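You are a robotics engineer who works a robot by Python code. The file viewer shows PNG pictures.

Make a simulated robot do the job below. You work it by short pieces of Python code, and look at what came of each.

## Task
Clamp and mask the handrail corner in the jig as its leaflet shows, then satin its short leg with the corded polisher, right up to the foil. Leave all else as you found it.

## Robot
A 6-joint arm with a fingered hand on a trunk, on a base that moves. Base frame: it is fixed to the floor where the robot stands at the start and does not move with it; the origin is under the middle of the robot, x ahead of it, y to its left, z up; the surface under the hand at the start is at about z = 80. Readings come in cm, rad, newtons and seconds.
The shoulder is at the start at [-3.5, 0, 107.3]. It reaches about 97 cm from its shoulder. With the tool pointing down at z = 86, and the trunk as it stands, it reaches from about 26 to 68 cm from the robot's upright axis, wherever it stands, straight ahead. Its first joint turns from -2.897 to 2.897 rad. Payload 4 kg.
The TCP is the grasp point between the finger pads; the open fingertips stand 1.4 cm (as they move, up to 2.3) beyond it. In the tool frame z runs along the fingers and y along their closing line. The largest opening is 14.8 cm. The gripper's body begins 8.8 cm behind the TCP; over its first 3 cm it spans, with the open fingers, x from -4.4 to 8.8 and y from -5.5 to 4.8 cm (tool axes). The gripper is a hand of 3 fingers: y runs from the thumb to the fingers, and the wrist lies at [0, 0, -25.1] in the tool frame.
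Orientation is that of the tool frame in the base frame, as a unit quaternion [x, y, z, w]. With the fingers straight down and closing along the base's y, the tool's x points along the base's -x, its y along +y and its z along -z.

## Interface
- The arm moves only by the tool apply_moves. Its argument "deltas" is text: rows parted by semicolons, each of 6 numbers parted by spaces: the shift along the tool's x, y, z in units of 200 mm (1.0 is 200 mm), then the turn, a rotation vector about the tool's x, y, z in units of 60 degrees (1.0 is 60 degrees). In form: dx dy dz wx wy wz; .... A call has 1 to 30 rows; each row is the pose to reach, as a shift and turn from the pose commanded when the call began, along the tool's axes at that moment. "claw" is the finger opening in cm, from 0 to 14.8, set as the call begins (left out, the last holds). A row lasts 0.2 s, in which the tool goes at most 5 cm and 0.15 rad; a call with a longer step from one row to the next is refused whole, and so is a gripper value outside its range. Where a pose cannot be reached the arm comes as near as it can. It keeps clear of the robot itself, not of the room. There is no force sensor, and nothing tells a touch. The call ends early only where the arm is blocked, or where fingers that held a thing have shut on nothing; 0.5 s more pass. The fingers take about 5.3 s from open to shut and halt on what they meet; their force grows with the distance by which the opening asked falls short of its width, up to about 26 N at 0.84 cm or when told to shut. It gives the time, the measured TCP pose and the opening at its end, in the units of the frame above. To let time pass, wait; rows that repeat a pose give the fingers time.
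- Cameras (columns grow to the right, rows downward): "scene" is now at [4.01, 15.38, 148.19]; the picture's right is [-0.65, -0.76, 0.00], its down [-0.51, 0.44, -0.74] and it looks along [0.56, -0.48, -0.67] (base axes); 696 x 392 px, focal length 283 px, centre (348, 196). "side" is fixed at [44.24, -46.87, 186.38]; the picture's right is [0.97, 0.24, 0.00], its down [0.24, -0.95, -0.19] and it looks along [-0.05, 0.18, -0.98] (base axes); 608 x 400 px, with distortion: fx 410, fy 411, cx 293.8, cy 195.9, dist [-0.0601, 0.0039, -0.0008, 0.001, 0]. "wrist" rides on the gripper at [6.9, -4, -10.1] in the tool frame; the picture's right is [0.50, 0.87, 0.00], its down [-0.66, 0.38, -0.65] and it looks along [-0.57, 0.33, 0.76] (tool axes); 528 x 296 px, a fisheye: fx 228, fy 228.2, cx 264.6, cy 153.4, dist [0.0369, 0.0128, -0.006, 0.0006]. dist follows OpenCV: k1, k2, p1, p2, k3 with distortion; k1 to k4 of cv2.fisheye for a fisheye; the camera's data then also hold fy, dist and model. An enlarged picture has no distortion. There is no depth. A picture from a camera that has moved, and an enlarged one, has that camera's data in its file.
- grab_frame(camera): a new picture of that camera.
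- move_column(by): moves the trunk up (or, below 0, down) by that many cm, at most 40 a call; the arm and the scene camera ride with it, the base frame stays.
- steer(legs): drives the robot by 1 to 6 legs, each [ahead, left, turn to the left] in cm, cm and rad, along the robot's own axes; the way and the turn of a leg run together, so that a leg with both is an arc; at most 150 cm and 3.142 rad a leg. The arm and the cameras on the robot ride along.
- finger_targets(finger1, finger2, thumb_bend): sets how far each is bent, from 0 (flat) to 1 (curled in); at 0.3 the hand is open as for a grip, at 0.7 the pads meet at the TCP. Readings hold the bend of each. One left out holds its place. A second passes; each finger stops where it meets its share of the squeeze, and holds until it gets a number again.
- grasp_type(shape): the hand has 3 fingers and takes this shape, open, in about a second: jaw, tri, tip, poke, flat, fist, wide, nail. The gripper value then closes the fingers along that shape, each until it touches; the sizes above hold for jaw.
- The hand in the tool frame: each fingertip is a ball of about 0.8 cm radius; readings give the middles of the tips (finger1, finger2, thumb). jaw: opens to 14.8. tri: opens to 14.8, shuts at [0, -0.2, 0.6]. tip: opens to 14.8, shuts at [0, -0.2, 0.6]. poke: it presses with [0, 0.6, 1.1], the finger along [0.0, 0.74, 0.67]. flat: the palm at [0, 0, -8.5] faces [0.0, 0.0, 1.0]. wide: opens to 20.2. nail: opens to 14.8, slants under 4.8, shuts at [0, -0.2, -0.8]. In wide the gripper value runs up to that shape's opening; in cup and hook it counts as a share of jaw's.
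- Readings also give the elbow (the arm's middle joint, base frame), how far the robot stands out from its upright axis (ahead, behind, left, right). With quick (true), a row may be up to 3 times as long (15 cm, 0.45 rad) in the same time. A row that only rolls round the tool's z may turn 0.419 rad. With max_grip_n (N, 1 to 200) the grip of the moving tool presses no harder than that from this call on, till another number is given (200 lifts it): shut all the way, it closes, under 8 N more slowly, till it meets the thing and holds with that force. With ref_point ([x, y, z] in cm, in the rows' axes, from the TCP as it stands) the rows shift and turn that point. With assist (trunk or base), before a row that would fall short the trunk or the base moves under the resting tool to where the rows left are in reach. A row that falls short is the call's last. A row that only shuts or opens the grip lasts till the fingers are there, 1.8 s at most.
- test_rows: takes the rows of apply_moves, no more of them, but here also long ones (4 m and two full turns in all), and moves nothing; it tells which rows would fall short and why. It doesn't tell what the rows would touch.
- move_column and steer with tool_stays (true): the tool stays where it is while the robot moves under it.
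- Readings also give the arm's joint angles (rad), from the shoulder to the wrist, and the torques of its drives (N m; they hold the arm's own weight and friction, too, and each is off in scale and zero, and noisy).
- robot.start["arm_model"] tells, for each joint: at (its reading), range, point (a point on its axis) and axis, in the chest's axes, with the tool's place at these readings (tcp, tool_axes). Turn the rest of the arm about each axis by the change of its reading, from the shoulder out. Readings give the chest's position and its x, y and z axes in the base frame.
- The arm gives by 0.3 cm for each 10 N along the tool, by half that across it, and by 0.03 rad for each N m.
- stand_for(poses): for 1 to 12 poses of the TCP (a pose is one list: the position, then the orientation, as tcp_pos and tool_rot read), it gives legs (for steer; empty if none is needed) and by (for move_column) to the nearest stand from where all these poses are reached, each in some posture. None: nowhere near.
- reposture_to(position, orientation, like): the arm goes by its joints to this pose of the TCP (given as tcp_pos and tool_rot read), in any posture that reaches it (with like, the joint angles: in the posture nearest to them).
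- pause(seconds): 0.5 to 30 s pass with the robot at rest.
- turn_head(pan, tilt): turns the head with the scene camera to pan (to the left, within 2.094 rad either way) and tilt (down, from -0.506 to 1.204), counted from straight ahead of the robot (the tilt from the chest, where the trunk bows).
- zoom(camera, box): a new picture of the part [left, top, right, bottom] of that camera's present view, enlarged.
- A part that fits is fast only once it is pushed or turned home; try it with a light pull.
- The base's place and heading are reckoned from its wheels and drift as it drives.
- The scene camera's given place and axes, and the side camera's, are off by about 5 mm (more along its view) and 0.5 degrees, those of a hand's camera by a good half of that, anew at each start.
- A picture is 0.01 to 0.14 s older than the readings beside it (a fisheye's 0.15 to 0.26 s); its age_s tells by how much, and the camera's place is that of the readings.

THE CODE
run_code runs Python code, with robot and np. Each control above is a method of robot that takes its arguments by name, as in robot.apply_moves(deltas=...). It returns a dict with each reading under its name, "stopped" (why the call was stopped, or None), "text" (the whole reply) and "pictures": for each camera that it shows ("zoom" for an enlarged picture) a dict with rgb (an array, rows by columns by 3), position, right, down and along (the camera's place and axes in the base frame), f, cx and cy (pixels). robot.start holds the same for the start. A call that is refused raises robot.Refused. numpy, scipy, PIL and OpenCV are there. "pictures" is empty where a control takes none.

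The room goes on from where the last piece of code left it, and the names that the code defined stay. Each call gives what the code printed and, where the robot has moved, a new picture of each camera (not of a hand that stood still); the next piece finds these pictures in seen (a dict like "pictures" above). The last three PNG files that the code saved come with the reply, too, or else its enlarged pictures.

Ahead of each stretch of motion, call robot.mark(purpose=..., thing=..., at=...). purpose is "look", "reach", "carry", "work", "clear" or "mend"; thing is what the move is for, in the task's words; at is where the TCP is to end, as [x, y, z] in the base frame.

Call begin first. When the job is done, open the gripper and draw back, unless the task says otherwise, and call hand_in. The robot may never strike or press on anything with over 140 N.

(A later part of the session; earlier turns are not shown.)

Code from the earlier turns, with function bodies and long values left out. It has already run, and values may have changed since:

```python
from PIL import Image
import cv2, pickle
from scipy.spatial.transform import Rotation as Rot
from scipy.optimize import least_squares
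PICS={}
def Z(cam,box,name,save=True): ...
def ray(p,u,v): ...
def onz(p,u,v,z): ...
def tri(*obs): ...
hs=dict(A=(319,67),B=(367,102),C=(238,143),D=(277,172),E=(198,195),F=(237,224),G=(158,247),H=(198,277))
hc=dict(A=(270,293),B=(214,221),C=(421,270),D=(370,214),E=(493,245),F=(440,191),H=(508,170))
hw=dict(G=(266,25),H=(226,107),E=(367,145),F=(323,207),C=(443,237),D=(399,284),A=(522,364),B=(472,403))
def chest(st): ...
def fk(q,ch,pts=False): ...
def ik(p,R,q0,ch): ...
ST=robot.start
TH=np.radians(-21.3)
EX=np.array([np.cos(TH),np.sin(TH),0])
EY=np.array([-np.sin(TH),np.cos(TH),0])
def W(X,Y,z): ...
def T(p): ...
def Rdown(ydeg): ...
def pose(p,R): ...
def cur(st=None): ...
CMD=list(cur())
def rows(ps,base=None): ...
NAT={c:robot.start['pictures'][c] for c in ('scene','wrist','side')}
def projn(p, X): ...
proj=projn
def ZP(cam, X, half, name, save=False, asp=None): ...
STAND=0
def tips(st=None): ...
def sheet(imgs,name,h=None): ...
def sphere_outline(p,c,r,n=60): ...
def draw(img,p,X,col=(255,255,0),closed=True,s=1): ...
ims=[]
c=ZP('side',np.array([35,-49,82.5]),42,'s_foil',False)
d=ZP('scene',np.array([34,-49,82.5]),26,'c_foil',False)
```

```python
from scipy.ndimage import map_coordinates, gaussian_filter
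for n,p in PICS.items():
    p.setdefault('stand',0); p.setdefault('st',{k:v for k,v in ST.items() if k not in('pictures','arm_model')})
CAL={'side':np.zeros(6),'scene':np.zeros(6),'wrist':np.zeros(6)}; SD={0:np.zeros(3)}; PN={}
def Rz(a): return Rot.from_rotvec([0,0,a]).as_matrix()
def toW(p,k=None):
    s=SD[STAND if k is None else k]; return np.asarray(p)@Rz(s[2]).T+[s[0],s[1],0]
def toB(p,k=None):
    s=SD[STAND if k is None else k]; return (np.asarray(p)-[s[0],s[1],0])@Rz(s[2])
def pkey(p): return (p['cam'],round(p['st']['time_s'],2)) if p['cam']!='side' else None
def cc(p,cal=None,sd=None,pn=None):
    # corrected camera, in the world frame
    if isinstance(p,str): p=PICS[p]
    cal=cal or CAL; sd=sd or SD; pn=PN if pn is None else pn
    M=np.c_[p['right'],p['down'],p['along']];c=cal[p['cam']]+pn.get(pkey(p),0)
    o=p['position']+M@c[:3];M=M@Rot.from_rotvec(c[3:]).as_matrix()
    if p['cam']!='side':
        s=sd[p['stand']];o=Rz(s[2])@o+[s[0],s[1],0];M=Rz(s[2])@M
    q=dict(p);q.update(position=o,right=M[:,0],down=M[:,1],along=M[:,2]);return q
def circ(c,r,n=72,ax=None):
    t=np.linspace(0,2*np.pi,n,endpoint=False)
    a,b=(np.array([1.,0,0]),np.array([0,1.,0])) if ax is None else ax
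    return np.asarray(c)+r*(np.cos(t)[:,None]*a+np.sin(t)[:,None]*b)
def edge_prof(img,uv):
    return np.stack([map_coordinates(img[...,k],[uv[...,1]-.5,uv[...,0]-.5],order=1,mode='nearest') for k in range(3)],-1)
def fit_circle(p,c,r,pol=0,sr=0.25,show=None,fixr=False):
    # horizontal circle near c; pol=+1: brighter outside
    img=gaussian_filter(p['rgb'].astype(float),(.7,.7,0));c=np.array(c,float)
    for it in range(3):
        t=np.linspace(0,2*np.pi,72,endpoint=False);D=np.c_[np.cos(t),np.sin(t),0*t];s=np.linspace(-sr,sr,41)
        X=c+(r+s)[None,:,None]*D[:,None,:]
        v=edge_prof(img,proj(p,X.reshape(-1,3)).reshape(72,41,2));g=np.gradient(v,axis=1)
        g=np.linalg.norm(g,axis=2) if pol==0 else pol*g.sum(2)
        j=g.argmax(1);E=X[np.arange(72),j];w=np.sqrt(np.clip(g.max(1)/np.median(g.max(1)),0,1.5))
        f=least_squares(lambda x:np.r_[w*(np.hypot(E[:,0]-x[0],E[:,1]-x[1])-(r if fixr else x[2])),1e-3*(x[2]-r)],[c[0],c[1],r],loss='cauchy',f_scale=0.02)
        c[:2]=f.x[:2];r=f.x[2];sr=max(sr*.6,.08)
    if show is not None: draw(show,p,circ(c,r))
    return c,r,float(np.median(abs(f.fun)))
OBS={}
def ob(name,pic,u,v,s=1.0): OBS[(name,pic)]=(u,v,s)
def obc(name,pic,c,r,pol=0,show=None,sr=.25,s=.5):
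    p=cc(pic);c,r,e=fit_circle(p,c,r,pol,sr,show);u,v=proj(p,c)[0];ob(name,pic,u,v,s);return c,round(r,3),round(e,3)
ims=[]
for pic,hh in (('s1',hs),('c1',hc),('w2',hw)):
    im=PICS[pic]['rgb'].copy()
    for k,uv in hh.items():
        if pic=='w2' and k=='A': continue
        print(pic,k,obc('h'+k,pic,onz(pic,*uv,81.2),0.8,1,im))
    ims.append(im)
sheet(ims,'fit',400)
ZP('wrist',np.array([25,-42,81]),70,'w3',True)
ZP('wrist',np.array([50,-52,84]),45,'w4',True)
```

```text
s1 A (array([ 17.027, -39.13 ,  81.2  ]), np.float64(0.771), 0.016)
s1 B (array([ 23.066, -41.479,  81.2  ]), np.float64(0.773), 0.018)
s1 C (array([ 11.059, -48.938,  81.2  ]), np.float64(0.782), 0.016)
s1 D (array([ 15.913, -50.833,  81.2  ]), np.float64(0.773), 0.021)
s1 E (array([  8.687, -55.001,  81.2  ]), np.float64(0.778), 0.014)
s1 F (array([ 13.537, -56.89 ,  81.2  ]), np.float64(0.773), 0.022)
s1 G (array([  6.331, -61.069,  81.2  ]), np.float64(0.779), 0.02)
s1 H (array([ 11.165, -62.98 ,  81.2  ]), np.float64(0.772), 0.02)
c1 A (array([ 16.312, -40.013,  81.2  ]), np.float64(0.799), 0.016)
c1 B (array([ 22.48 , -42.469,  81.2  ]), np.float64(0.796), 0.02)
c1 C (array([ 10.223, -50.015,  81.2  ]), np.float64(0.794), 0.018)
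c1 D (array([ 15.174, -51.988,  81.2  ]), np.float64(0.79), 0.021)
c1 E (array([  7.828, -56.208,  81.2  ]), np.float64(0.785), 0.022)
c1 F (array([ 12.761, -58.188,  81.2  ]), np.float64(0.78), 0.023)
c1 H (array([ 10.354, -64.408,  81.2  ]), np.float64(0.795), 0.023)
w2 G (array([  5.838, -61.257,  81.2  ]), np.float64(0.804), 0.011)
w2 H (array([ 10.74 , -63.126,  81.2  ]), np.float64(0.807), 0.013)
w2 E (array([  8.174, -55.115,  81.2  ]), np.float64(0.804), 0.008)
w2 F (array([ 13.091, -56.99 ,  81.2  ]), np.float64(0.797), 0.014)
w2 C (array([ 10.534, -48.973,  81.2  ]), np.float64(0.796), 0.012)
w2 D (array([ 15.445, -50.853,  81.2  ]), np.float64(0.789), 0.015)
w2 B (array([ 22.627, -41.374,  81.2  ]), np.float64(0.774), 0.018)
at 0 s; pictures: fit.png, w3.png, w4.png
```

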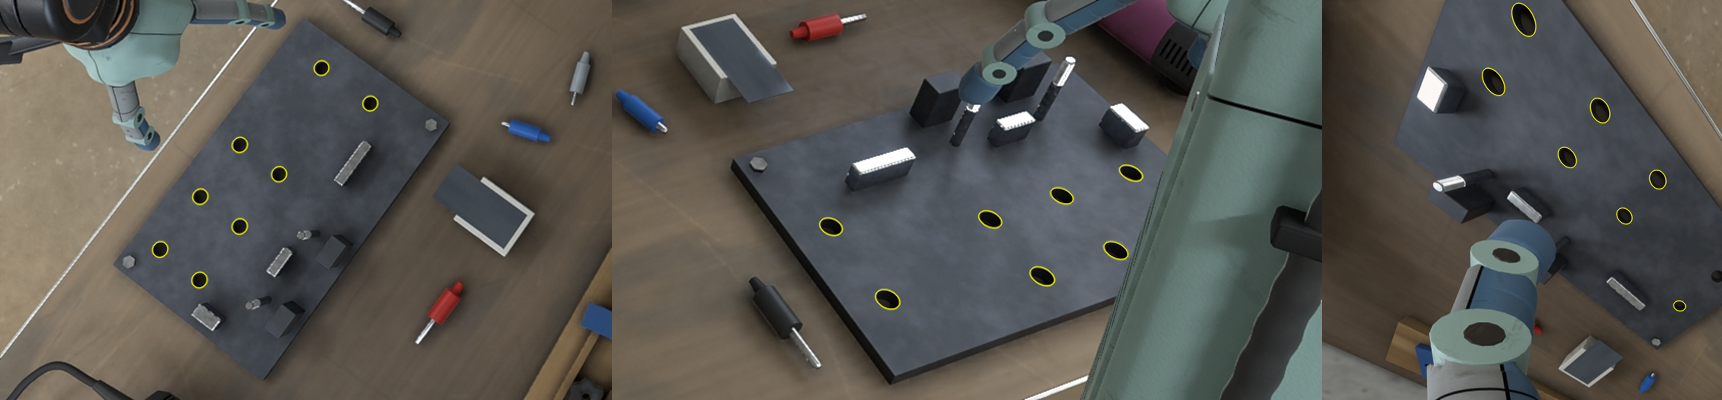

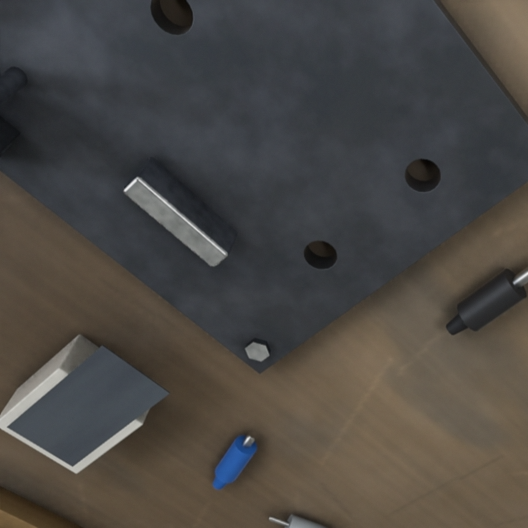

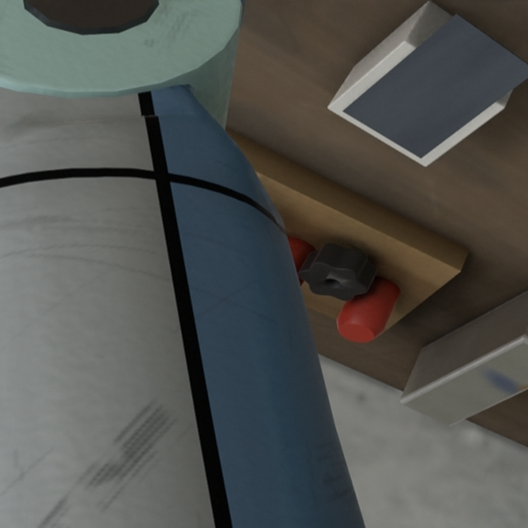

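```python
print(obc('hA','w3',onz('w3',423,175,81.2),.8,1),obc('hB','w3',onz('w3',320,254,81.2),.8,1))
k=397/392
for n,l in dict(foilR=[('w3',102,346),('s_foil',227*k,179*k),('c_foil',477,209),('w4',457,15)],foilL=[('w3',168,394),('s_foil',295*k,85*k),('c_foil',327,251)],
 holdL=[('w3',77,473),('w4',426,166),('s_foil',521*k,229*k)],holdR=[('w4',328,108),('s_foil',436*k,351*k)],
 pin1=[('w4',356,326),('s_pins',393,99),('c_pins',242,197)],pin2=[('s_pins',318,230),('c_pins',381,156)],
 knob1=[('w4',333,280),('s_pins',300,138),('c_pins',349,234)],strap1=[('s_pins',243,321),('c_pins',493,166)],
 st1a=[('s_pins',159,244),('c_pins',541,237)],st1b=[('s_pins',354,330),('c_pins',391,122)],st1c=[('s_pins',133,312),('c_pins',597,212)],
 trayFL=[('s_pins',541,109),('c_pins',93,205)],trayNL=[('s2',312,38),('c2',225,238),('w4',461,271)],trayNR=[('s2',138,338),('c2',622,117)],
 knob2=[('s2',253,255),('c2',441,92)],strap2=[('s2',218,320),('c2',515,80)],
 railS=[('s4',338,327),('c2',36,124)],railC=[('s4',186,272),('c2',161,233)],
 hPFL=[('s1',446,123),('c1',118,157),('w3',261,373)],hPNL=[('s1',302,16),('c1',274,369)]).items():
    for pic,u,v in l: ob(n,pic,u,v,2.0)
PT={}
EXTRA=[]
def BA(verbose=True):
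    names=sorted({n for n,_ in OBS}); names=[n for n in names if len({(PICS[p]['cam'],pkey(PICS[p])) for m,p in OBS if m==n})>1 or n[0]=='h' and n[1].isupper()]
    for n in names:
        if n not in PT:
            l=[(cc(p),*OBS[(m,p)][:2]) for m,p in OBS if m==n]
            PT[n]=tri(*l)[0] if len(l)>1 else onz(*l[0],81.2)
    pics=sorted({p for n,p in OBS if n in names})
    keys=sorted({pkey(PICS[p]) for p in pics if pkey(PICS[p])}); sts=[s for s in SD if s]
    byp={p:([names.index(n) for n,q in OBS if q==p and n in names],np.array([OBS[(n,q)] for n,q in OBS if q==p and n in names])) for p in pics}
    x0=np.r_[CAL['side'],CAL['scene'],CAL['wrist'],np.concatenate([SD[s] for s in sts]+[np.zeros(0)]),np.concatenate([PN.get(k,np.zeros(6)) for k in keys]),np.concatenate([PT[n] for n in names])]
    def un(x):
        cal=dict(side=x[:6],scene=x[6:12],wrist=x[12:18]);i=18;sd={0:np.zeros(3)}
        for s in sts: sd[s]=x[i:i+3];i+=3
        pn={}
        for k in keys: pn[k]=x[i:i+6];i+=6
        return cal,sd,pn,x[i:].reshape(-1,3)
    hi=[i for i,n in enumerate(names) if n[0]=='h' and n[1].isupper()]
    def f(x,rep=False):
        cal,sd,pn,P=un(x);r=[]
        for p in pics:
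            i,o=byp[p];e=proj(cc(p,cal,sd,pn),P[i])-o[:,:2];r.append((e/o[:,2:]).ravel())
            if rep:
                for a,b,s in zip(i,e,o[:,2]):
                    if np.linalg.norm(b)>3*s: print('  off',names[a],p,b)
        r+= [cal['side']/[.5,.5,.8,.009,.009,.009],cal['scene']/[.5,.5,.8,.009,.009,.009],cal['wrist']/[.3,.3,.4,.005,.005,.005]]
        r+= [pn[k]/[.03,.03,.03,.0015,.0015,.0015] for k in keys]+[sd[s]/[3,3,.05] for s in sts]
        r.append((P[hi,2]-P[hi,2].mean())/.01)
        D=dict(zip(names,P))
        for e in EXTRA: r.append(np.atleast_1d(e(cal,sd,pn,D)))
        return np.concatenate(r)
    s=least_squares(f,x0,loss='soft_l1',f_scale=2,x_scale='jac',max_nfev=25)
    cal,sd,pn,P=un(s.x);CAL.update(cal);SD.update(sd);PN.update(pn);PT.update(zip(names,P))
    if verbose:
        f(s.x,True);sig=np.sqrt(np.diag(np.linalg.pinv(s.jac.T@s.jac)))
        print('cost',s.cost,len(s.fun)-len(x0))
        for i,c in enumerate(('side','scene','wrist')): print(c,CAL[c]*[1,1,1,100,100,100],'+-',sig[6*i:6*i+6]*[1,1,1,100,100,100])
        print(SD)
BA()
for n,p in PT.items(): print(n,p,T(p))
```

```text
(array([ 16.512, -39.015,  81.2  ]), np.float64(0.799), 0.009) (array([ 22.641, -41.369,  81.2  ]), np.float64(0.793), 0.008)
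cost 7.095607303778719 70
side [-0.118  0.014 -0.441  0.343 -0.319 -0.316] +- [0.417 0.42  0.622 0.444 0.421 0.399]
scene [-0.109 -0.17   0.694 -0.921 -0.362 -0.32 ] +- [0.382 0.355 0.481 0.416 0.371 0.349]
wrist [ 0.093 -0.049  0.025 -0.247 -0.226 -0.13 ] +- [0.274 0.283 0.329 0.351 0.422 0.382]
{0: array([0., 0., 0.])}
foilL [ 33.154 -45.225  83.342] [ 47.317 -30.093  83.342]
foilR [ 31.68  -48.995  83.371] [ 47.314 -34.14   83.371]
hA [ 16.469 -39.037  81.438] [ 29.524 -30.388  81.438]
hB [ 22.553 -41.375  81.439] [ 36.042 -30.356  81.439]
hC [ 10.526 -48.909  81.438] [ 27.573 -41.744  81.438]
hD [ 15.404 -50.783  81.438] [ 32.799 -41.718  81.438]
hE [  8.185 -55.001  81.438] [ 27.605 -48.27   81.438]
hF [ 13.058 -56.87   81.439] [ 32.824 -48.242  81.439]
hG [  5.855 -61.09   81.439] [ 27.646 -54.79   81.439]
hH [ 10.719 -62.963  81.439] [ 32.858 -54.769  81.439]
hPFL [ 31.12  -41.208  81.438] [ 43.963 -27.088  81.438]
hPNL [ 13.07  -34.077  81.439] [ 24.555 -27.002  81.439]
holdL [ 42.171 -48.092  83.25 ] [ 56.76  -29.488  83.25 ]
holdR [ 40.343 -52.874  83.269] [ 56.794 -34.607  83.269]
knob1 [ 53.537 -50.425  83.865] [ 68.197 -27.533  83.865]
knob2 [ 51.459 -63.782  83.88 ] [ 71.113 -40.733  83.88 ]
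pin1 [ 56.259 -48.374  84.715] [ 69.989 -24.634  84.715]
pin2 [ 54.764 -53.145  84.873] [ 70.329 -29.622  84.873]
railC [ 53.433 -39.945  83.912] [ 64.293 -17.807  83.912]
railS [ 65.894 -41.166  84.106] [ 76.347 -14.418  84.106]
st1a [ 49.676 -55.037  83.73 ] [ 66.274 -33.232  83.73 ]
st1b [ 56.815 -56.136  83.598] [ 73.326 -31.663  83.598]
st1c [ 49.368 -57.421  83.684] [ 66.854 -35.566  83.684]
strap1 [ 53.071 -56.783  83.661] [ 70.072 -33.626  83.661]
strap2 [ 49.855 -69.871  82.865] [ 71.83  -46.989  82.865]
trayFL [ 61.695 -47.44   81.682] [ 74.713 -21.788  81.682]
trayNL [ 52.253 -44.505  81.789] [ 64.85  -22.484  81.789]
trayNR [ 43.519 -73.266  81.761] [ 67.161 -52.453  81.761]
at 0 s; pictures: none, as the robot has not moved
```

```python
LOG=[]
def upd(r,show=True):
    global ST
    ST={k:v for k,v in r.items() if k!='pictures'};NAT.clear();LOG.append(ST)
    if show: rep()
    return r
def head(R): 
    y=R[:,1];return np.degrees(np.arctan2(y@EY,y@EX))
def curW():
    p,R=cur();return toW(p),Rz(SD[STAND][2])@R
def rep():
    p,R=curW()
    print('t',ST['time_s'],'stopped',ST['stopped'],'| TCP(table)',T(p),'head %.1f'%head(R),'z-axis',T(R[:,2]),'meas-cmd',T(cur()[0]-CMD[0]),'rot err',Rot.from_matrix(CMD[1].T@cur()[1]).as_rotvec(),'w',ST['gripper_width'])
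    print('  tips',ST['fingertips'],'bend',ST['bend']);print('  q',ST['joint angles'],'tq',ST['joint torques'],'chest',ST['chest position'],'base',ST['robot x, y, heading'])
def arcleg(target,th1):
    x,y,h=ST['robot x, y, heading'];d=Rz(-h)@(toB(target)-[x,y,0]);th=th1-SD[STAND][2]-h
    if abs(th)<1e-3: return [float(d[0]),float(d[1]),0.]
    M=np.array([[np.sin(th),-(1-np.cos(th))],[1-np.cos(th),np.sin(th)]])/th
    a=np.linalg.solve(M,d[:2]);return [float(a[0]),float(a[1]),float(th)]
def mark(purpose,thing,p): robot.mark(purpose=purpose,thing=thing,at=[round(float(x),1) for x in toB(p)])
leg=arcleg(W(8,-12.5,0),TH);print(leg)
mark('reach','first red locating pin',PT['pin1']-[0,0,.5])
r=robot.steer(legs=[leg]);STAND=1;SD[1]=np.zeros(3);upd(r,False);CMD=list(cur());rep();print(r['text'])
```

```text
[5.533600465416818, -13.909201627621337, -0.3747551306747922]
t 2.2 stopped None | TCP(table) [ 17.155 -54.158 102.91 ] head 89.4 z-axis [-0.002  0.002 -1.   ] meas-cmd [0. 0. 0.] rot err [0. 0. 0.] w 14.79
  tips [[7.12, 4.02, 0.6], [-7.1, 4.05, 0.66], [0.06, -8.16, 0.66]] bend [0.3, 0.3, 0.3]
  q [1.346, 0.185, 0.0, 1.894, 0.19, 1.033, -3.011] tq [3.41, -12.75, -1.64, -5.92, 0.08, 0.14, 0.02] chest [-3.26, -12.15, 107.8] base [2.79, -14.36, -0.382]
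time_s: 2.2
tcp_pos: [-3.69, -56.69, 102.91]
tool_rot: [0.19, 0.982, 0.001, -0.001]
gripper_width: 14.79
shape: jaw
bend: [0.3, 0.3, 0.3]
fingertips: [[7.12, 4.02, 0.6], [-7.1, 4.05, 0.66], [0.06, -8.16, 0.66]]
joint angles: [1.346, 0.185, 0.0, 1.894, 0.19, 1.033, -3.011]
joint torques: [3.41, -12.75, -1.64, -5.92, 0.08, 0.14, 0.02]
elbow: [3.66, -25.82, 142.61]
trunk travel left (down, up): [-22.5, 9.2]
robot x, y, heading: [2.79, -14.36, -0.382]
stands out: [26.0, 30.2, 36.1, 50.7]
chest position: [-3.26, -12.15, 107.8]
chest axes: [[0.9152, -0.3659, -0.1688], [0.3713, 0.9285, 0.0003], [0.1566, -0.0629, 0.9857]]
head pan, tilt: [-0.71, 0.737]
at 2 s; pictures: scene, wrist, side
```

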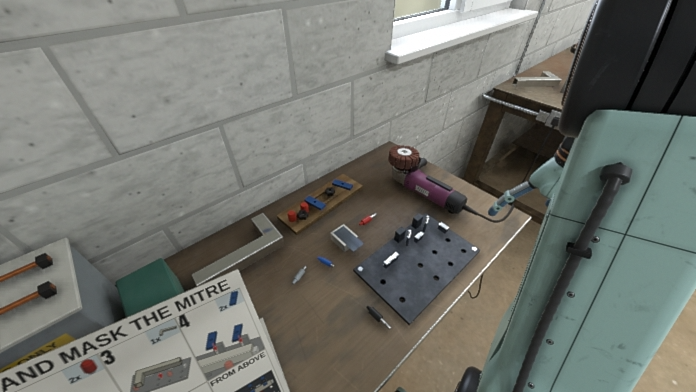

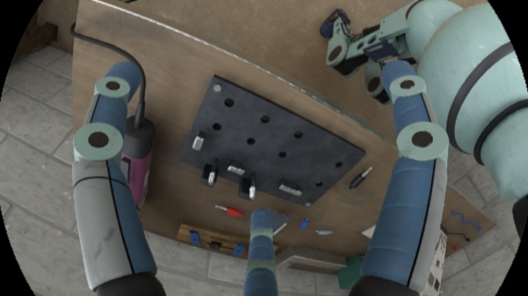

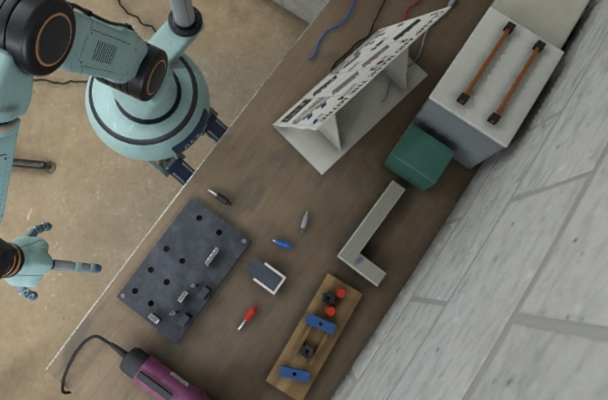

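```python
def ZW(cam,Xw,half,name,save=False,asp=None): return ZP(cam,Xw if cam=='side' else toB(Xw),half,name,save,asp)
def inside(p,X,m=8):
    uv=proj(p,X);h,w=p['rgb'].shape[:2];return bool((uv>m).all() and (uv[:,0]<w-m).all() and (uv[:,1]<h-m).all())
def find_holes(pic,show=None,search=1.0,skip=''):
    p=cc(pic);g=gaussian_filter(p['rgb'].astype(float).mean(2),1)[...,None].repeat(3,2)
    ks=[k for k in 'ABCDEFGH' if k not in skip and inside(p,circ(PT['h'+k],1.0))]
    best=(-1e9,None)
    for dx in np.arange(-search,search+.01,.1):
        for dy in np.arange(-search,search+.01,.1):
            d=np.array([dx,dy,0]);s=0
            for k in ks:
                c=PT['h'+k]+d;s+=np.clip(edge_prof(g,proj(p,circ(c,.92,24)))[:,0]-edge_prof(g,proj(p,circ(c,.68,24)))[:,0],-20,20).mean()
            if s>best[0]: best=(s,d)
    out={}
    for k in ks:
        c,r,e=fit_circle(p,PT['h'+k]+best[1],.8,1,.2)
        if abs(r-.79)<.04 and e<.03:
            ob('h'+k,pic,*proj(p,c)[0],.5);out[k]=T(c-PT['h'+k])[:2].round(2).tolist()
            if show is not None: draw(show,p,circ(c,r))
    return out
JC=(PT['hD']+PT['hC'])/2
ZW('scene',JC,80,'c10');ZW('wrist',JC+W(0,-4,0),75,'w10')
ims=[]
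for n in ('c10','w10'):
    im=PICS[n]['rgb'].copy();print(n,find_holes(n,im));ims.append(im)
sheet(ims,'fit',528)
ZW('scene',W(70,-37,83),52,'c11',True)
ZW('scene',W(50,-67,86),62,'c12',True)
```

```text
c10 {'A': [0.03, 0.38], 'B': [0.03, 0.4], 'C': [0.09, 0.38], 'D': [0.08, 0.4], 'E': [0.12, 0.38], 'F': [0.11, 0.41], 'G': [0.15, 0.37], 'H': [0.15, 0.41]}
w10 {'A': [0.11, 0.36], 'B': [0.12, 0.41], 'C': [0.19, 0.34], 'D': [0.19, 0.39], 'E': [0.24, 0.36], 'F': [0.24, 0.39], 'G': [0.28, 0.35], 'H': [0.28, 0.39]}
at 2 s; pictures: fit.png, c11.png, c12.png
```

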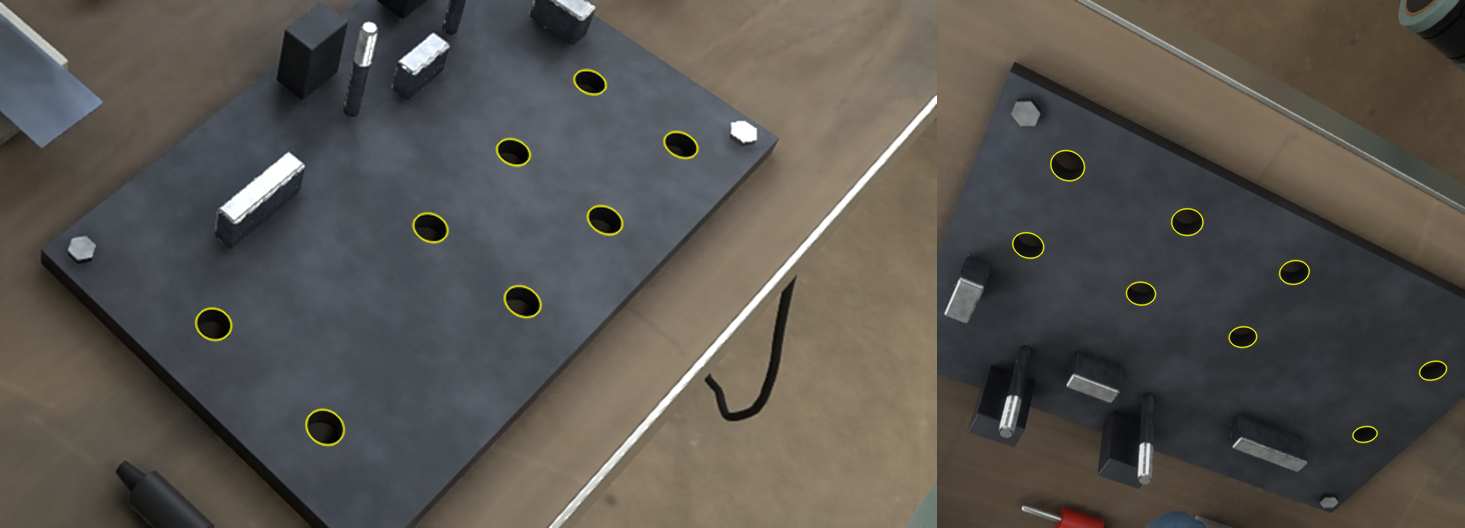

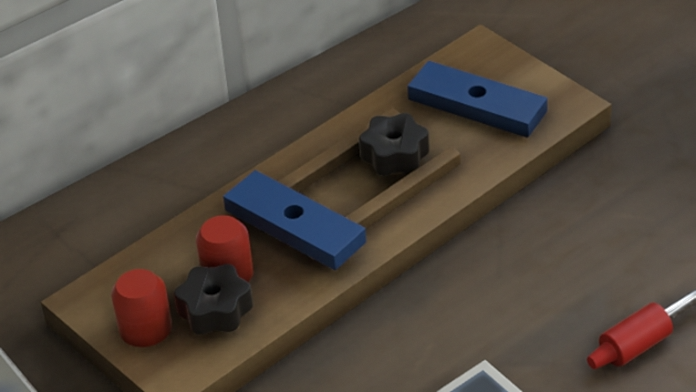

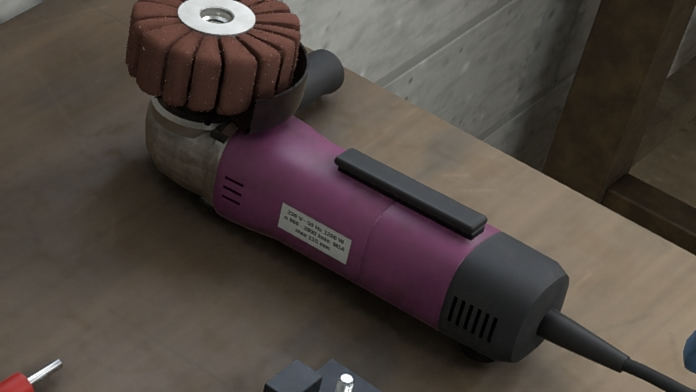

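```python
for n,(u,v) in dict(pin1=(137.5,282),pin2=(222,227),knob1=(213,289),knob2=(394,133.5),strap1=(293.5,211.5),strap2=(477.5,91.5),trayFL=(42,303),trayNR=(611,104),st1a=(333,252),st1b=(224,197),st1c=(366,224)).items(): ob(n,'c11',u,v,1.5)
k=392/528
ob('stud1','c10',369.5*k,28*k,1.5);ob('stud1','w10',1144.5-937,479,1.5);ob('stud2','w10',1006-937,431,1.5);ob('stud2','c1',449,59.5,1.5);ob('stud2','w2',152,245.5,1.5)
BA()
for n,p in PT.items(): print(n,T(p))
def interpR(R0,R1,s): return R0@Rot.from_rotvec(s*Rot.from_matrix(R0.T@R1).as_rotvec()).as_matrix()
def plan(wps,v=4.0,w=0.13,acc=1.2,blend=6,vend=0.6,roll=False):
    # wps: [(p,R)] in the base frame; smooth rows from CMD
    P=[CMD[0]]+[np.array(p,float) for p,_ in wps];Rs=[CMD[1]]+[R for _,R in wps]
    kw=v/w
    L=np.array([max(np.linalg.norm(P[i+1]-P[i]),kw*Rot.from_matrix(Rs[i].T@Rs[i+1]).magnitude(),1e-6) for i in range(len(wps))]);S=np.r_[0,np.cumsum(L)]
    def lin(s):
        i=min(np.searchsorted(S,s,'right')-1,len(L)-1);f=(s-S[i])/L[i]
        return P[i]+(P[i+1]-P[i])*f,interpR(Rs[i],Rs[i+1],f)
    bl=blend if np.ndim(blend) else [blend]*len(L)
    def at(s):
        for i in range(1,len(L)):
            b=min(bl[i-1],L[i-1]/2,L[i]/2)
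            if abs(s-S[i])<b:
                f=(s-S[i]+b)/2/b;a,Ra=lin(S[i]-b);c,Rc=lin(S[i]+b)
                return (1-f)**2*a+2*f*(1-f)*P[i]+f*f*c,interpR(interpR(Ra,Rs[i],f),interpR(Rs[i],Rc,f),f)
        return lin(s)
    ss=[0]
    while ss[-1]<S[-1]-1e-9:
        s=ss[-1];ss.append(s+min(v,np.sqrt(min(vend,v)**2+2*acc*s*.6),np.sqrt(min(vend,v)**2*.5+2*acc*.4*(S[-1]-s))))
    ss=np.array(ss[1:])*S[-1]/ss[-1]
    return [at(min(s,S[-1])) for s in ss]
def W2B(wps): return [(toB(p),Rz(-SD[STAND][2])@R) for p,R in wps]
def check(ps,verbose=True):
    q=np.array(ST['joint angles']);ch=chest(ST);Q=[];E=[]
    for p,R in ps: q,e=ik(p,R,q,ch);Q.append(q);E.append(e)
    Q=np.array(Q)
    if verbose: print('rows',len(ps),'max err %.2f'%max(E),'qmin',Q.min(0),'qmax',Q.max(0),'qend',Q[-1])
    return max(E),Q
def run(ps,show=True,**kw):
    global CMD
    for i in range(0,len(ps),30):
        r=robot.apply_moves(deltas=rows(ps[i:i+30]),**kw);CMD=list(ps[i:i+30][-1]);upd(r,False);kw.pop('claw',None)
        if r['stopped']: print(r['text']);break
    if show: rep()
    return r
def sync():
    global CMD
    CMD=list(cur())
def go(wps,claw=None,grip=None,show=True,dry=False,**k):
    ps=plan(W2B(wps),**k);e,Q=check(ps,show or dry)
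    if dry: return ps
    assert e<1.0,'out of reach'
    kw={}
    if claw is not None: kw['claw']=claw
    if grip is not None: kw['max_grip_n']=grip
    return run(ps,show,**kw)
def hold(n=1,show=True,**kw): return run([tuple(CMD)]*n,show,**kw)
def at_z(p,z): return np.array([p[0],p[1],z])
ps=go([(at_z(PT['pin1'],93)+W(-3,-2,0),Rdown(120)),(at_z(PT['pin1'],88.5),Rdown(120))],dry=True)
print(robot.test_rows(deltas=rows(ps))['text'])
```

```text
cost 12.668911437679455 128
side [-0.12   0.04  -0.41   0.382 -0.338 -0.315] +- [0.413 0.418 0.612 0.438 0.41  0.394]
scene [-0.133 -0.148  0.703 -0.886 -0.376 -0.391] +- [0.375 0.322 0.471 0.323 0.339 0.309]
wrist [ 0.094 -0.043  0.007 -0.232 -0.17  -0.075] +- [0.272 0.28  0.323 0.241 0.332 0.329]
{0: array([0., 0., 0.]), 1: array([-0.023, -0.211, -0.006])}
foilL [ 47.294 -30.087  83.363]
foilR [ 47.289 -34.133  83.392]
hA [ 29.503 -30.379  81.456]
hB [ 36.018 -30.347  81.458]
hC [ 27.559 -41.737  81.456]
hD [ 32.775 -41.706  81.457]
hE [ 27.593 -48.259  81.457]
hF [ 32.807 -48.23   81.457]
hG [ 27.632 -54.78   81.457]
hH [ 32.843 -54.754  81.457]
hPFL [ 43.94  -27.081  81.456]
hPNL [ 24.542 -26.995  81.457]
holdL [ 56.73  -29.481  83.264]
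holdR [ 56.765 -34.599  83.282]
knob1 [ 68.155 -27.527  83.864]
knob2 [ 71.071 -40.728  83.929]
pin1 [ 69.95  -24.642  84.769]
pin2 [ 70.286 -29.63   84.919]
railC [ 64.262 -17.807  83.935]
railS [ 76.307 -14.421  84.132]
st1a [ 66.252 -33.214  83.826]
st1b [ 73.283 -31.662  83.591]
st1c [ 66.817 -35.567  83.772]
strap1 [ 70.039 -33.611  83.676]
strap2 [ 71.796 -46.961  82.848]
trayFL [ 74.671 -21.787  81.69 ]
trayNL [ 64.813 -22.479  81.81 ]
trayNR [ 67.134 -52.418  81.849]
stud1 [ 39.73  -44.183  87.779]
stud2 [ 39.737 -52.265  87.786]
rows 22 max err 0.00 qmin [ 0.17   0.143  0.     0.99   0.031  0.929 -3.001] qmax [ 1.331  0.835  0.     1.957  0.19   1.15  -2.289] qend [ 0.17   0.835  0.     0.99   0.031  1.15  -2.289]
every row is in reach
fingertips at the last pose, as now bent (base frame): [[48.9, -44.9, 87.9], [62.9, -42.7, 87.9], [57.8, -56.0, 87.9]]
at 2 s; pictures: scene, wrist, side
```

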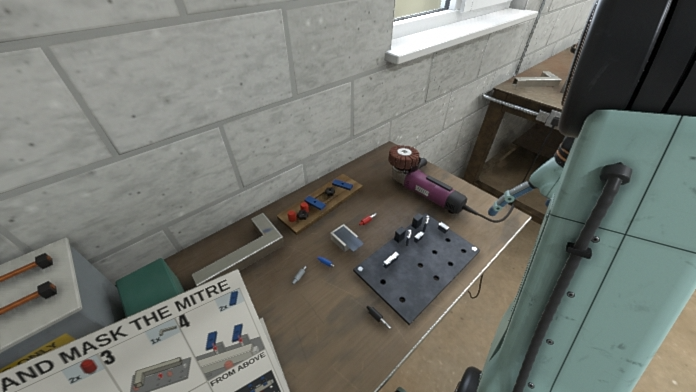

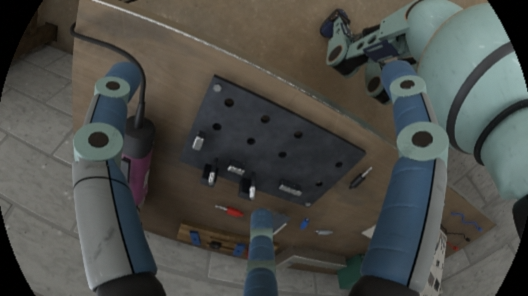

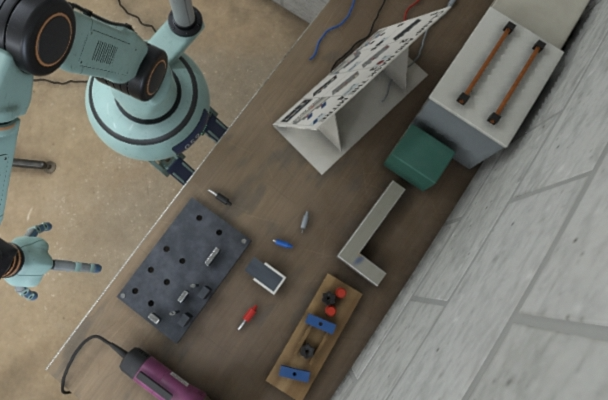

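```python
mark('reach','first red locating pin',at_z(PT['pin1'],84.3))
go([(at_z(PT['pin1'],93)+W(-3,-2,0),Rdown(120)),(at_z(PT['pin1'],88.5),Rdown(120))],claw=3.6)
ZW('wrist',at_z(PT['pin1'],85),80,'w11',True)
ZW('scene',at_z(PT['pin1'],87),45,'c13',True)
```

```text
rows 22 max err 0.00 qmin [ 0.17   0.143  0.     0.99   0.031  0.929 -3.001] qmax [ 1.331  0.835  0.     1.957  0.19   1.15  -2.289] qend [ 0.17   0.835  0.     0.99   0.031  1.15  -2.289]
t 6.8 stopped None | TCP(table) [ 70.121 -24.705  88.6  ] head 119.9 z-axis [-0.002 -0.005 -1.   ] meas-cmd [ 0.171 -0.061  0.1  ] rot err [0.004 0.004 0.001] w 3.57
  tips [[2.2, 1.24, 0.61], [-2.21, 1.25, 0.6], [-0.03, -2.58, 0.55]] bend [0.61, 0.6, 0.6]
  q [0.171, 0.838, 0.0, 0.986, 0.026, 1.152, -2.286] tq [2.57, -25.14, -1.28, -6.18, 0.2, 0.05, -0.11] chest [-3.26, -12.14, 107.8] base [2.79, -14.39, -0.382]
at 7 s; pictures: scene, wrist, side, w11.png, c13.png
```

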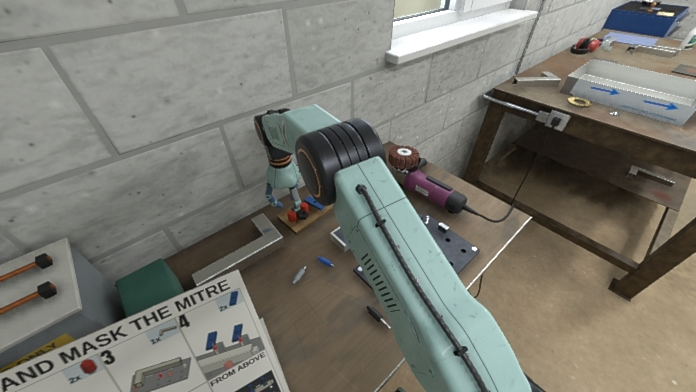

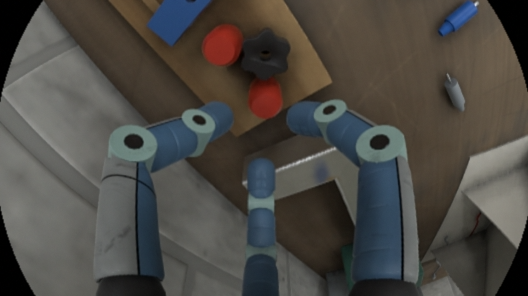

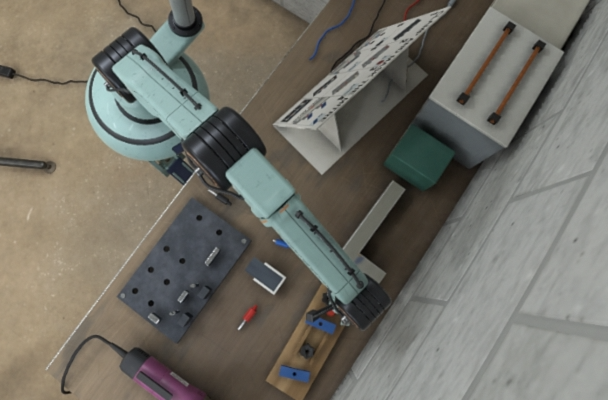

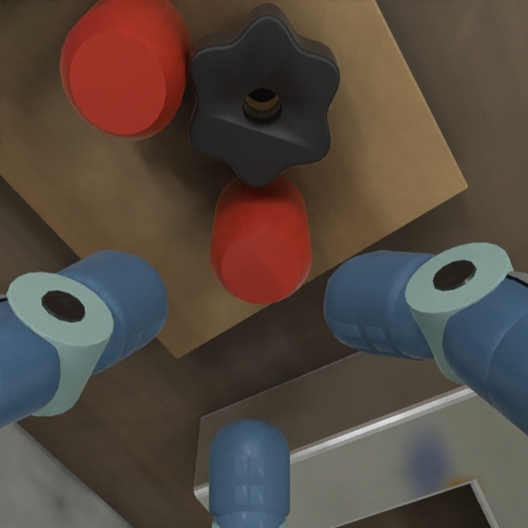

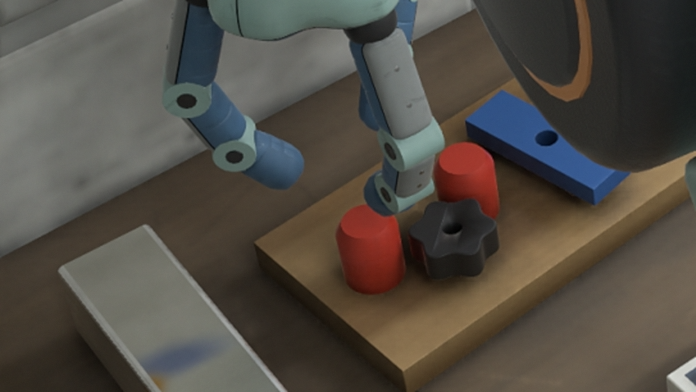

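```python
im=PICS['w11']['rgb'].copy()
p=cc('w11')
print(obc('pin2','w11',onz(p,117,85,84.85),.95,0,im,.12,1.0))
print(obc('pin1','w11',onz(p,260,268,84.85),.95,0,im,.1,1.0))
ob('knob1','w11',262,106,3);ob('trayNL','w11',467,186,2);ob('trayFL','w11',178,358,2)
EXTRA[:]=[lambda c,s,n,D:(D['pin1'][2]-D['pin2'][2])/.02, lambda c,s,n,D:np.array([D['trayFL'][2]-D['trayNL'][2],D['trayFL'][2]-D['trayNR'][2]])/.03]
BA()
for n in ('pin1','pin2','knob1','trayNL','hA','hF'): print(n,T(PT[n]))
ims=[im]
for i,t in enumerate(tips()):
    p=ZP('wrist',t,26,'tip1_%d'%i);im=p['rgb'].copy();draw(im,p,sphere_outline(p,t,0.8));ims.append(im)
sheet(ims,'tips',440)
```

```text
(array([ 54.591, -53.258,  84.85 ]), np.float64(0.925), 0.003)
(array([ 55.984, -48.567,  84.85 ]), np.float64(0.936), 0.009)
cost 17.3055338928525 141
side [-0.096  0.076 -0.235  0.282 -0.395 -0.121] +- [0.395 0.409 0.383 0.429 0.368 0.292]
scene [-0.223 -0.333  0.967 -1.109 -0.135 -0.346] +- [0.212 0.298 0.239 0.277 0.271 0.223]
wrist [-0.012 -0.018  0.048 -0.049 -0.169  0.221] +- [0.262 0.251 0.303 0.214 0.247 0.262]
{0: array([0., 0., 0.]), 1: array([-0.031, -0.16 , -0.005])}
pin1 [ 69.917 -24.802  84.701]
pin2 [ 70.311 -29.745  84.709]
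knob1 [ 68.189 -27.701  83.686]
trayNL [ 64.834 -22.712  81.583]
hA [ 29.536 -30.449  81.415]
hF [ 32.798 -48.293  81.414]
at 7 s; pictures: tips.png
```

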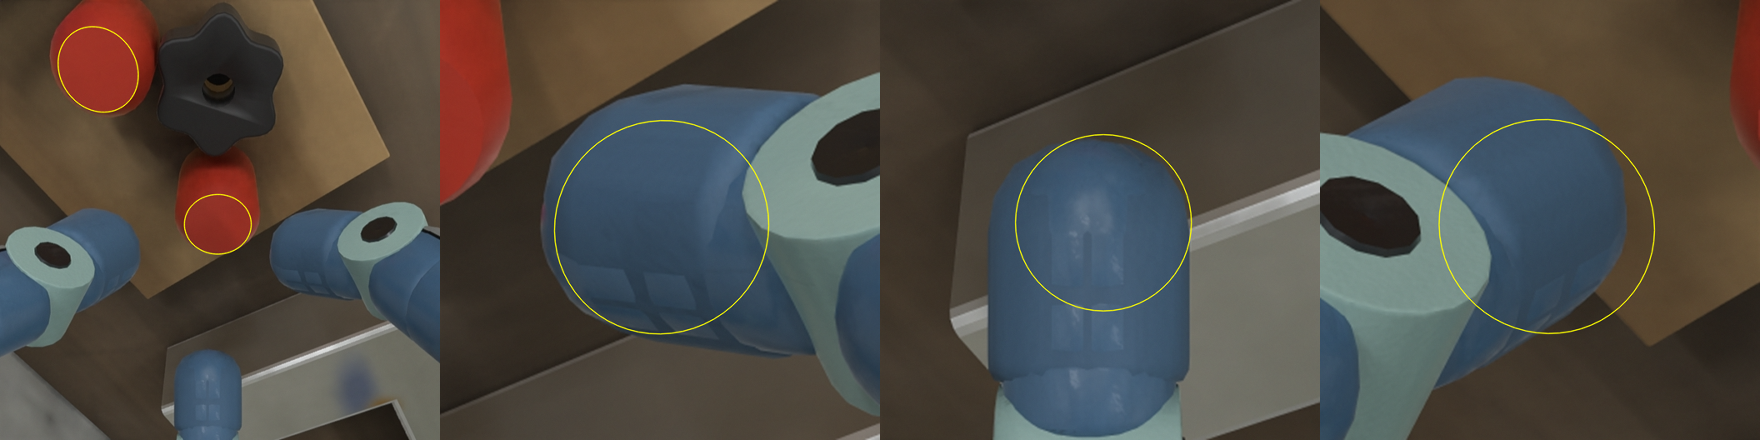

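```python
def disc(p,uv):
    g=cv2.GaussianBlur(p['rgb'],(0,0),1).astype(float)[...,1]
    m=(g<85).astype(np.uint8);n,l=cv2.connectedComponents(m);k=l[int(uv[1]),int(uv[0])]
    c=max(cv2.findContours((l==k).astype(np.uint8),cv2.RETR_EXTERNAL,cv2.CHAIN_APPROX_NONE)[0],key=len)
    M=cv2.moments(cv2.convexHull(c));return M['m10']/M['m00']+.5,M['m01']/M['m00']+.5,M['m00']
def toolcam(p,cal=None):
    # wrist picture's camera in the tool frame, corrected
    if isinstance(p,str): p=PICS[p]
    c=(cal or CAL)['wrist'];o=WC0+WM0@c[:3];M=WM0@Rot.from_rotvec(c[3:]).as_matrix()
    q=dict(p);q.update(position=o,right=M[:,0],down=M[:,1],along=M[:,2]);return q
l=[]
for n in ('w2','w10','w11'):
    p=PICS[n];t,R=cur(p['st']);l.append((R.T@(p['position']-t),R.T@np.c_[p['right'],p['down'],p['along']]));print(l[-1][0],l[-1][1].T.ravel())
WC0=np.mean([a for a,b in l],0);WM0=Rot.from_matrix([b for a,b in l]).mean().as_matrix()
DS={}
for n,(u,v) in dict(f1d=(331,109),f1m=(381,142),thd=(199,120),thm=(134,142)).items():
    p=Z('wrist',[u-25,v-25,u+25,v+25],'d_'+n,False);DS[n+'1']=('d_'+n,*disc(p,(264,264)))
DS['f1d0']=('tip0_0',*disc(PICS['tip0_0'],(235*528/420,277*528/420)));DS['thd0']=('tip0_2',*disc(PICS['tip0_2'],(103*528/420,276*528/420)))
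nf1=np.array([.5,-.866,0]);nth=np.array([1.,0,0])
for k,(pic,u,v,a) in DS.items():
    o,d=ray(toolcam(pic),u,v);n=nf1 if k[0]=='f' else nth
    X=o+d*(0.95-o@n)/(d@n);print(k,round(u,1),round(v,1),a,'r',X@(np.array([.866,.5,0]) if k[0]=='f' else np.array([0,-1.,0])),'z',X[2])
```

```text
[  6.792  -4.064 -10.216] [ 0.501  0.865 -0.    -0.654  0.379 -0.654 -0.566  0.328  0.756]
[  6.708  -3.867 -10.31 ] [ 0.502  0.865  0.002 -0.654  0.381 -0.654 -0.566  0.326  0.757]
[  6.983  -3.996 -10.015] [ 0.502  0.865 -0.    -0.655  0.379 -0.654 -0.566  0.328  0.756]
f1d1 237.3 284.7 8564.5 r 3.9262505378717054 z -1.2145632524863377
f1m1 233.2 272.0 23001.5 r 5.118262893595304 z -4.342917785026535
thd1 278.5 275.1 9205.5 r 3.845834462206352 z -2.0149453381346945
thm1 279.4 267.4 21754.0 r 5.68979726228758 z -4.658449355303867
f1d0 295.9 350.7 4889.0 r 7.586285282694398 z -1.8458169264842592
thd0 131.0 348.1 5233.0 r 7.921989025847735 z -2.2298089188648103
at 7 s; pictures: 087_zoom.png, 088_zoom.png, 089_zoom.png
```

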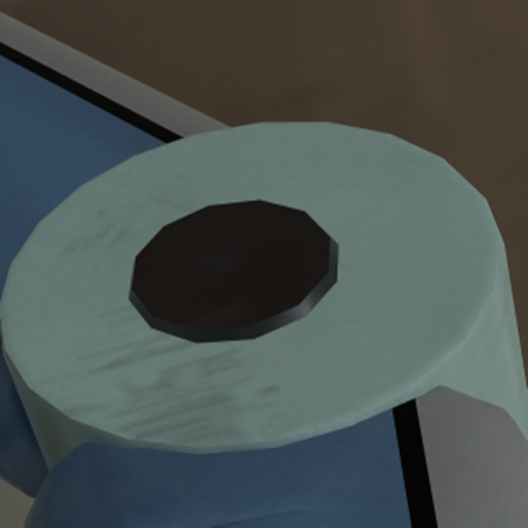

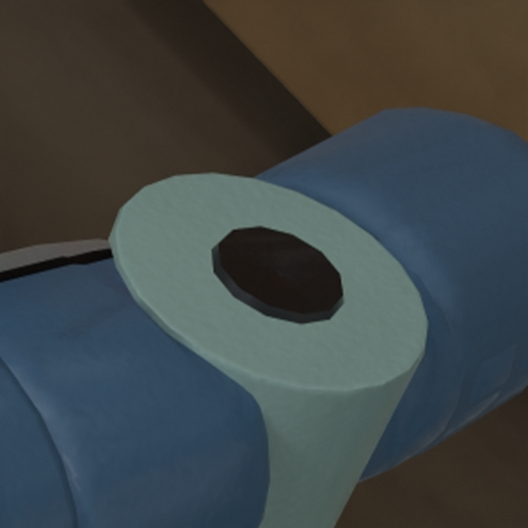

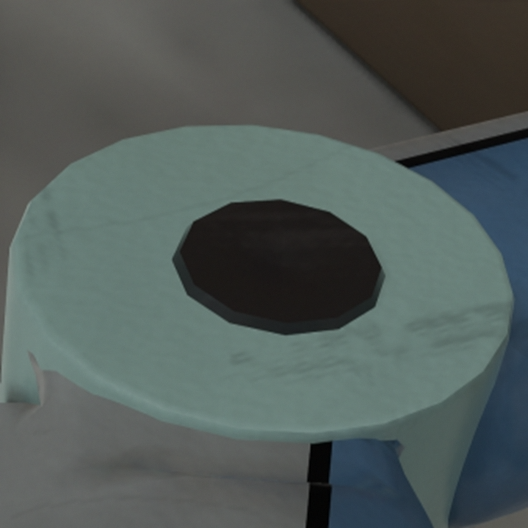

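```python
for n in ('c10','c13'): print(PICS[n]['position'].tolist(),PICS[n]['along'].tolist(),PICS[n]['right'].tolist())
for n in ('w11','tip1_0','d_f1d'): print(PICS[n]['position'].tolist(),PICS[n]['along'].tolist(),PICS[n]['right'].tolist())
for s in [robot.start]+LOG: print(s['tcp_pos'],fk(s['joint angles'],chest(s))[0]-s['tcp_pos'],s['chest position'],s['chest axes'])
WC0=np.array([6.9,-4,-10.1])
def symm(cal,sd,pn,D,out=False):
    r=[];XX={}
    nrm=np.array([.5,.866,0]);Mi=np.eye(3)-2*np.outer(nrm,nrm)
    for k in ('d1','m1','d0'):
        o1,d1=ray(toolcam(DS['f1'+k][0],cal),*DS['f1'+k][1:3]);o2,d2=ray(toolcam(DS['th'+k][0],cal),*DS['th'+k][1:3])
        o1=Mi@o1;d1=Mi@d1;off=.95 if k[0]=='d' else 1.05
        X1=o1+d1*(off-o1[0])/d1[0];X2=o2+d2*(off-o2[0])/d2[0];e=X1-X2;e-=d2*(e@d2);r+=list(e/.03);XX[k]=(X1,X2)
    return XX if out else np.array(r)
EXTRA.append(symm)
import inspect
BA();print(symm(CAL,SD,PN,PT,True),symm(CAL,SD,PN,PT))
for n in ('pin1','pin2','knob1','trayNL','hA','hF'): print(n,T(PT[n]))
```

```text
[12.26, -1.76, 148.19] [0.3418, -0.6574, -0.6716] [-0.8873, -0.4612, -0.0001]
[12.27, -1.75, 148.19] [0.3416, -0.6577, -0.6714] [-0.8874, -0.461, 0.0]
[50.41, -52.95, 98.66] [0.505, 0.409, -0.7601] [-0.63, 0.7766, -0.0007]
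[50.41, -52.95, 98.66] [0.505, 0.409, -0.7601] [-0.63, 0.7766, -0.0007]
[50.41, -52.95, 98.66] [0.505, 0.409, -0.7601] [-0.63, 0.7766, -0.0007]
[9.62, -41.51, 102.95] [ 0.016 -0.211 -0.077] [-6.45, -0.12, 107.77] [[0.9857, 0.0, -0.1686], [0.0, 1.0, 0.0], [0.1686, 0.0, 0.9857]]
[-3.69, -56.69, 102.91] [-0.081 -0.057 -0.022] [-3.26, -12.15, 107.8] [[0.9152, -0.3659, -0.1688], [0.3713, 0.9285, 0.0003], [0.1566, -0.0629, 0.9857]]
[56.65, -47.96, 88.6] [-0.235 -0.079 -0.154] [-3.26, -12.14, 107.8] [[0.9151, -0.3663, -0.1687], [0.3716, 0.9284, 0.0], [0.1566, -0.0627, 0.9857]]
cost 71.23382359685976 150
side [ 0.069 -0.117  0.106  0.547 -0.324 -0.349] +- [0.391 0.408 0.374 0.398 0.358 0.245]
scene [-0.491 -0.215  1.045 -1.184 -0.344 -0.494] +- [0.218 0.296 0.249 0.271 0.241 0.205]
wrist [ 0.264  0.339  0.432 -0.021 -0.066  0.105] +- [0.036 0.265 0.317 0.211 0.241 0.179]
{0: array([0., 0., 0.]), 1: array([-0.072, -0.007, -0.006])}
{'d1': (array([ 0.95 , -3.963, -1.876]), array([ 0.95 , -3.369, -2.206])), 'm1': (array([ 1.05 , -5.027, -4.821]), array([ 1.05 , -5.107, -4.839])), 'd0': (array([ 0.95 , -7.297, -2.444]), array([ 0.95 , -7.275, -2.421]))} [  5.054 -19.93    3.985  -0.116   2.64    0.698  -0.168  -0.862  -0.554]
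pin1 [ 69.79  -24.198  84.748]
pin2 [ 70.185 -29.106  84.756]
knob1 [ 68.077 -27.085  83.733]
trayNL [ 64.741 -22.12   81.627]
hA [ 29.574 -29.906  81.484]
hF [ 32.857 -47.67   81.482]
at 7 s; pictures: none, as the robot has not moved
```

```python
def symm(cal,sd,pn,D):
    nrm=np.array([.5,.866,0]);Mi=np.eye(3)-2*np.outer(nrm,nrm)
    o1,d1=ray(toolcam(DS['f1d0'][0],cal),*DS['f1d0'][1:3]);o2,d2=ray(toolcam(DS['thd0'][0],cal),*DS['thd0'][1:3])
    o1=Mi@o1;d1=Mi@d1;X1=o1+d1*(.95-o1[0])/d1[0];X2=o2+d2*(.95-o2[0])/d2[0];e=X1-X2;e-=d2*(e@d2);r=list(e/.04)
    for pic,u,v,L in (('tip1_1',251.4,336,14.2),('tip0_1',241.4,327,19)):
        o,d=ray(toolcam(pic,cal),u,v);r.append((o+d*L)@nrm/.02)
    return np.array(r)
EXTRA[-1]=symm
PNS={'wrist':np.array([.08,.08,.08,.002,.002,.002]),'scene':np.array([.02,.02,.02,.0005,.0005,.0005])}
def BA(verbose=True):
    names=sorted({n for n,_ in OBS}); names=[n for n in names if len({(PICS[p]['cam'],pkey(PICS[p])) for m,p in OBS if m==n})>1 or n[0]=='h' and n[1].isupper()]
    for n in names:
        if n not in PT:
            l=[(cc(p),*OBS[(m,p)][:2]) for m,p in OBS if m==n]
            PT[n]=tri(*l)[0] if len(l)>1 else onz(*l[0],81.2)
    pics=sorted({p for n,p in OBS if n in names})
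    keys=sorted({pkey(PICS[p]) for p in pics if pkey(PICS[p])}); sts=[s for s in SD if s]
    byp={p:([names.index(n) for n,q in OBS if q==p and n in names],np.array([OBS[(n,q)] for n,q in OBS if q==p and n in names])) for p in pics}
    x0=np.r_[CAL['side'],CAL['scene'],CAL['wrist'],np.concatenate([SD[s] for s in sts]+[np.zeros(0)]),np.concatenate([PN.get(k,np.zeros(6)) for k in keys]),np.concatenate([PT[n] for n in names])]
    def un(x):
        cal=dict(side=x[:6],scene=x[6:12],wrist=x[12:18]);i=18;sd={0:np.zeros(3)}
        for s in sts: sd[s]=x[i:i+3];i+=3
        pn={}
        for k in keys: pn[k]=x[i:i+6];i+=6
        return cal,sd,pn,x[i:].reshape(-1,3)
    hi=[i for i,n in enumerate(names) if n[0]=='h' and n[1].isupper()]
    def f(x,rep=False):
        cal,sd,pn,P=un(x);r=[]
        for p in pics:
            i,o=byp[p];e=proj(cc(p,cal,sd,pn),P[i])-o[:,:2];r.append((e/o[:,2:]).ravel())
            if rep:
                for a,b,s in zip(i,e,o[:,2]):
                    if np.linalg.norm(b)>3.5*s: print('  off',names[a],p,b)
        r+= [cal['side']/[.5,.5,.8,.009,.009,.009],cal['scene']/[.5,.5,.8,.009,.009,.009],cal['wrist']/[.3,.3,.4,.005,.005,.005]]
        r+= [pn[k]/PNS[k[0]] for k in keys]+[sd[s]/[3,3,.05] for s in sts]
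        r.append((P[hi,2]-P[hi,2].mean())/.01)
        D=dict(zip(names,P))
        for e in EXTRA: r.append(np.atleast_1d(e(cal,sd,pn,D)))
        return np.concatenate(r)
    s=least_squares(f,x0,loss='soft_l1',f_scale=2,x_scale='jac',max_nfev=8,ftol=1e-4)
    cal,sd,pn,P=un(s.x);CAL.update(cal);SD.update(sd);PN.update(pn);PT.update(zip(names,P))
    if verbose:
        f(s.x,True);sig=np.sqrt(np.diag(np.linalg.pinv(s.jac.T@s.jac)))
        print('cost',s.cost,len(s.fun)-len(x0))
        for i,c in enumerate(('side','scene','wrist')): print(c,CAL[c]*[1,1,1,100,100,100],'+-',sig[6*i:6*i+6]*[1,1,1,100,100,100])
        print(SD)
def toolpose(pic):
    a=cc(pic);b=toolcam(pic);R=np.c_[a['right'],a['down'],a['along']]@np.c_[b['right'],b['down'],b['along']].T
    R=Rot.from_matrix(R).as_matrix();return a['position']-R@b['position'],R
BA()
for n in ('pin1','pin2','knob1','trayNL','hA','hF'): print(n,T(PT[n]))
t,R=toolpose('w11');print(T(t),head(R),T(R[:,2]),'pin in tool',R.T@(PT['pin1']-t),'reading',T(curW()[0]))
ims=[]
for pic,t in [('tip1_%d'%i,ST['fingertips'][i]) for i in range(3)]+[('tip0_1',robot.start['fingertips'][1])]:
    p=toolcam(pic);im=p['rgb'].copy();draw(im,p,sphere_outline(p,np.array(t),0.85));ims.append(im)
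sheet(ims,'tips',380)
```

```text
cost 18.690959515630574 146
side [-0.111  0.    -0.153  0.447 -0.401 -0.171] +- [0.39  0.404 0.361 0.394 0.363 0.246]
scene [-0.248 -0.199  0.836 -1.117 -0.196 -0.304] +- [0.225 0.276 0.245 0.25  0.229 0.176]
wrist [ 0.239  0.046  0.076 -0.051 -0.174  0.252] +- [0.042 0.24  0.292 0.244 0.259 0.2  ]
{0: array([0., 0., 0.]), 1: array([-0.085, -0.204, -0.004])}
pin1 [ 69.74 -24.59  84.76]
pin2 [ 70.137 -29.534  84.767]
knob1 [ 68.016 -27.49   83.74 ]
trayNL [ 64.655 -22.505  81.648]
hA [ 29.403 -30.257  81.457]
hF [ 32.671 -48.075  81.455]
[ 70.026 -24.644  88.574] 119.98824281012223 [-0.002 -0.004 -1.   ] pin in tool [0.205 0.199 3.814] reading [ 70.093 -24.625  88.6  ]
at 7 s; pictures: tips.png
```

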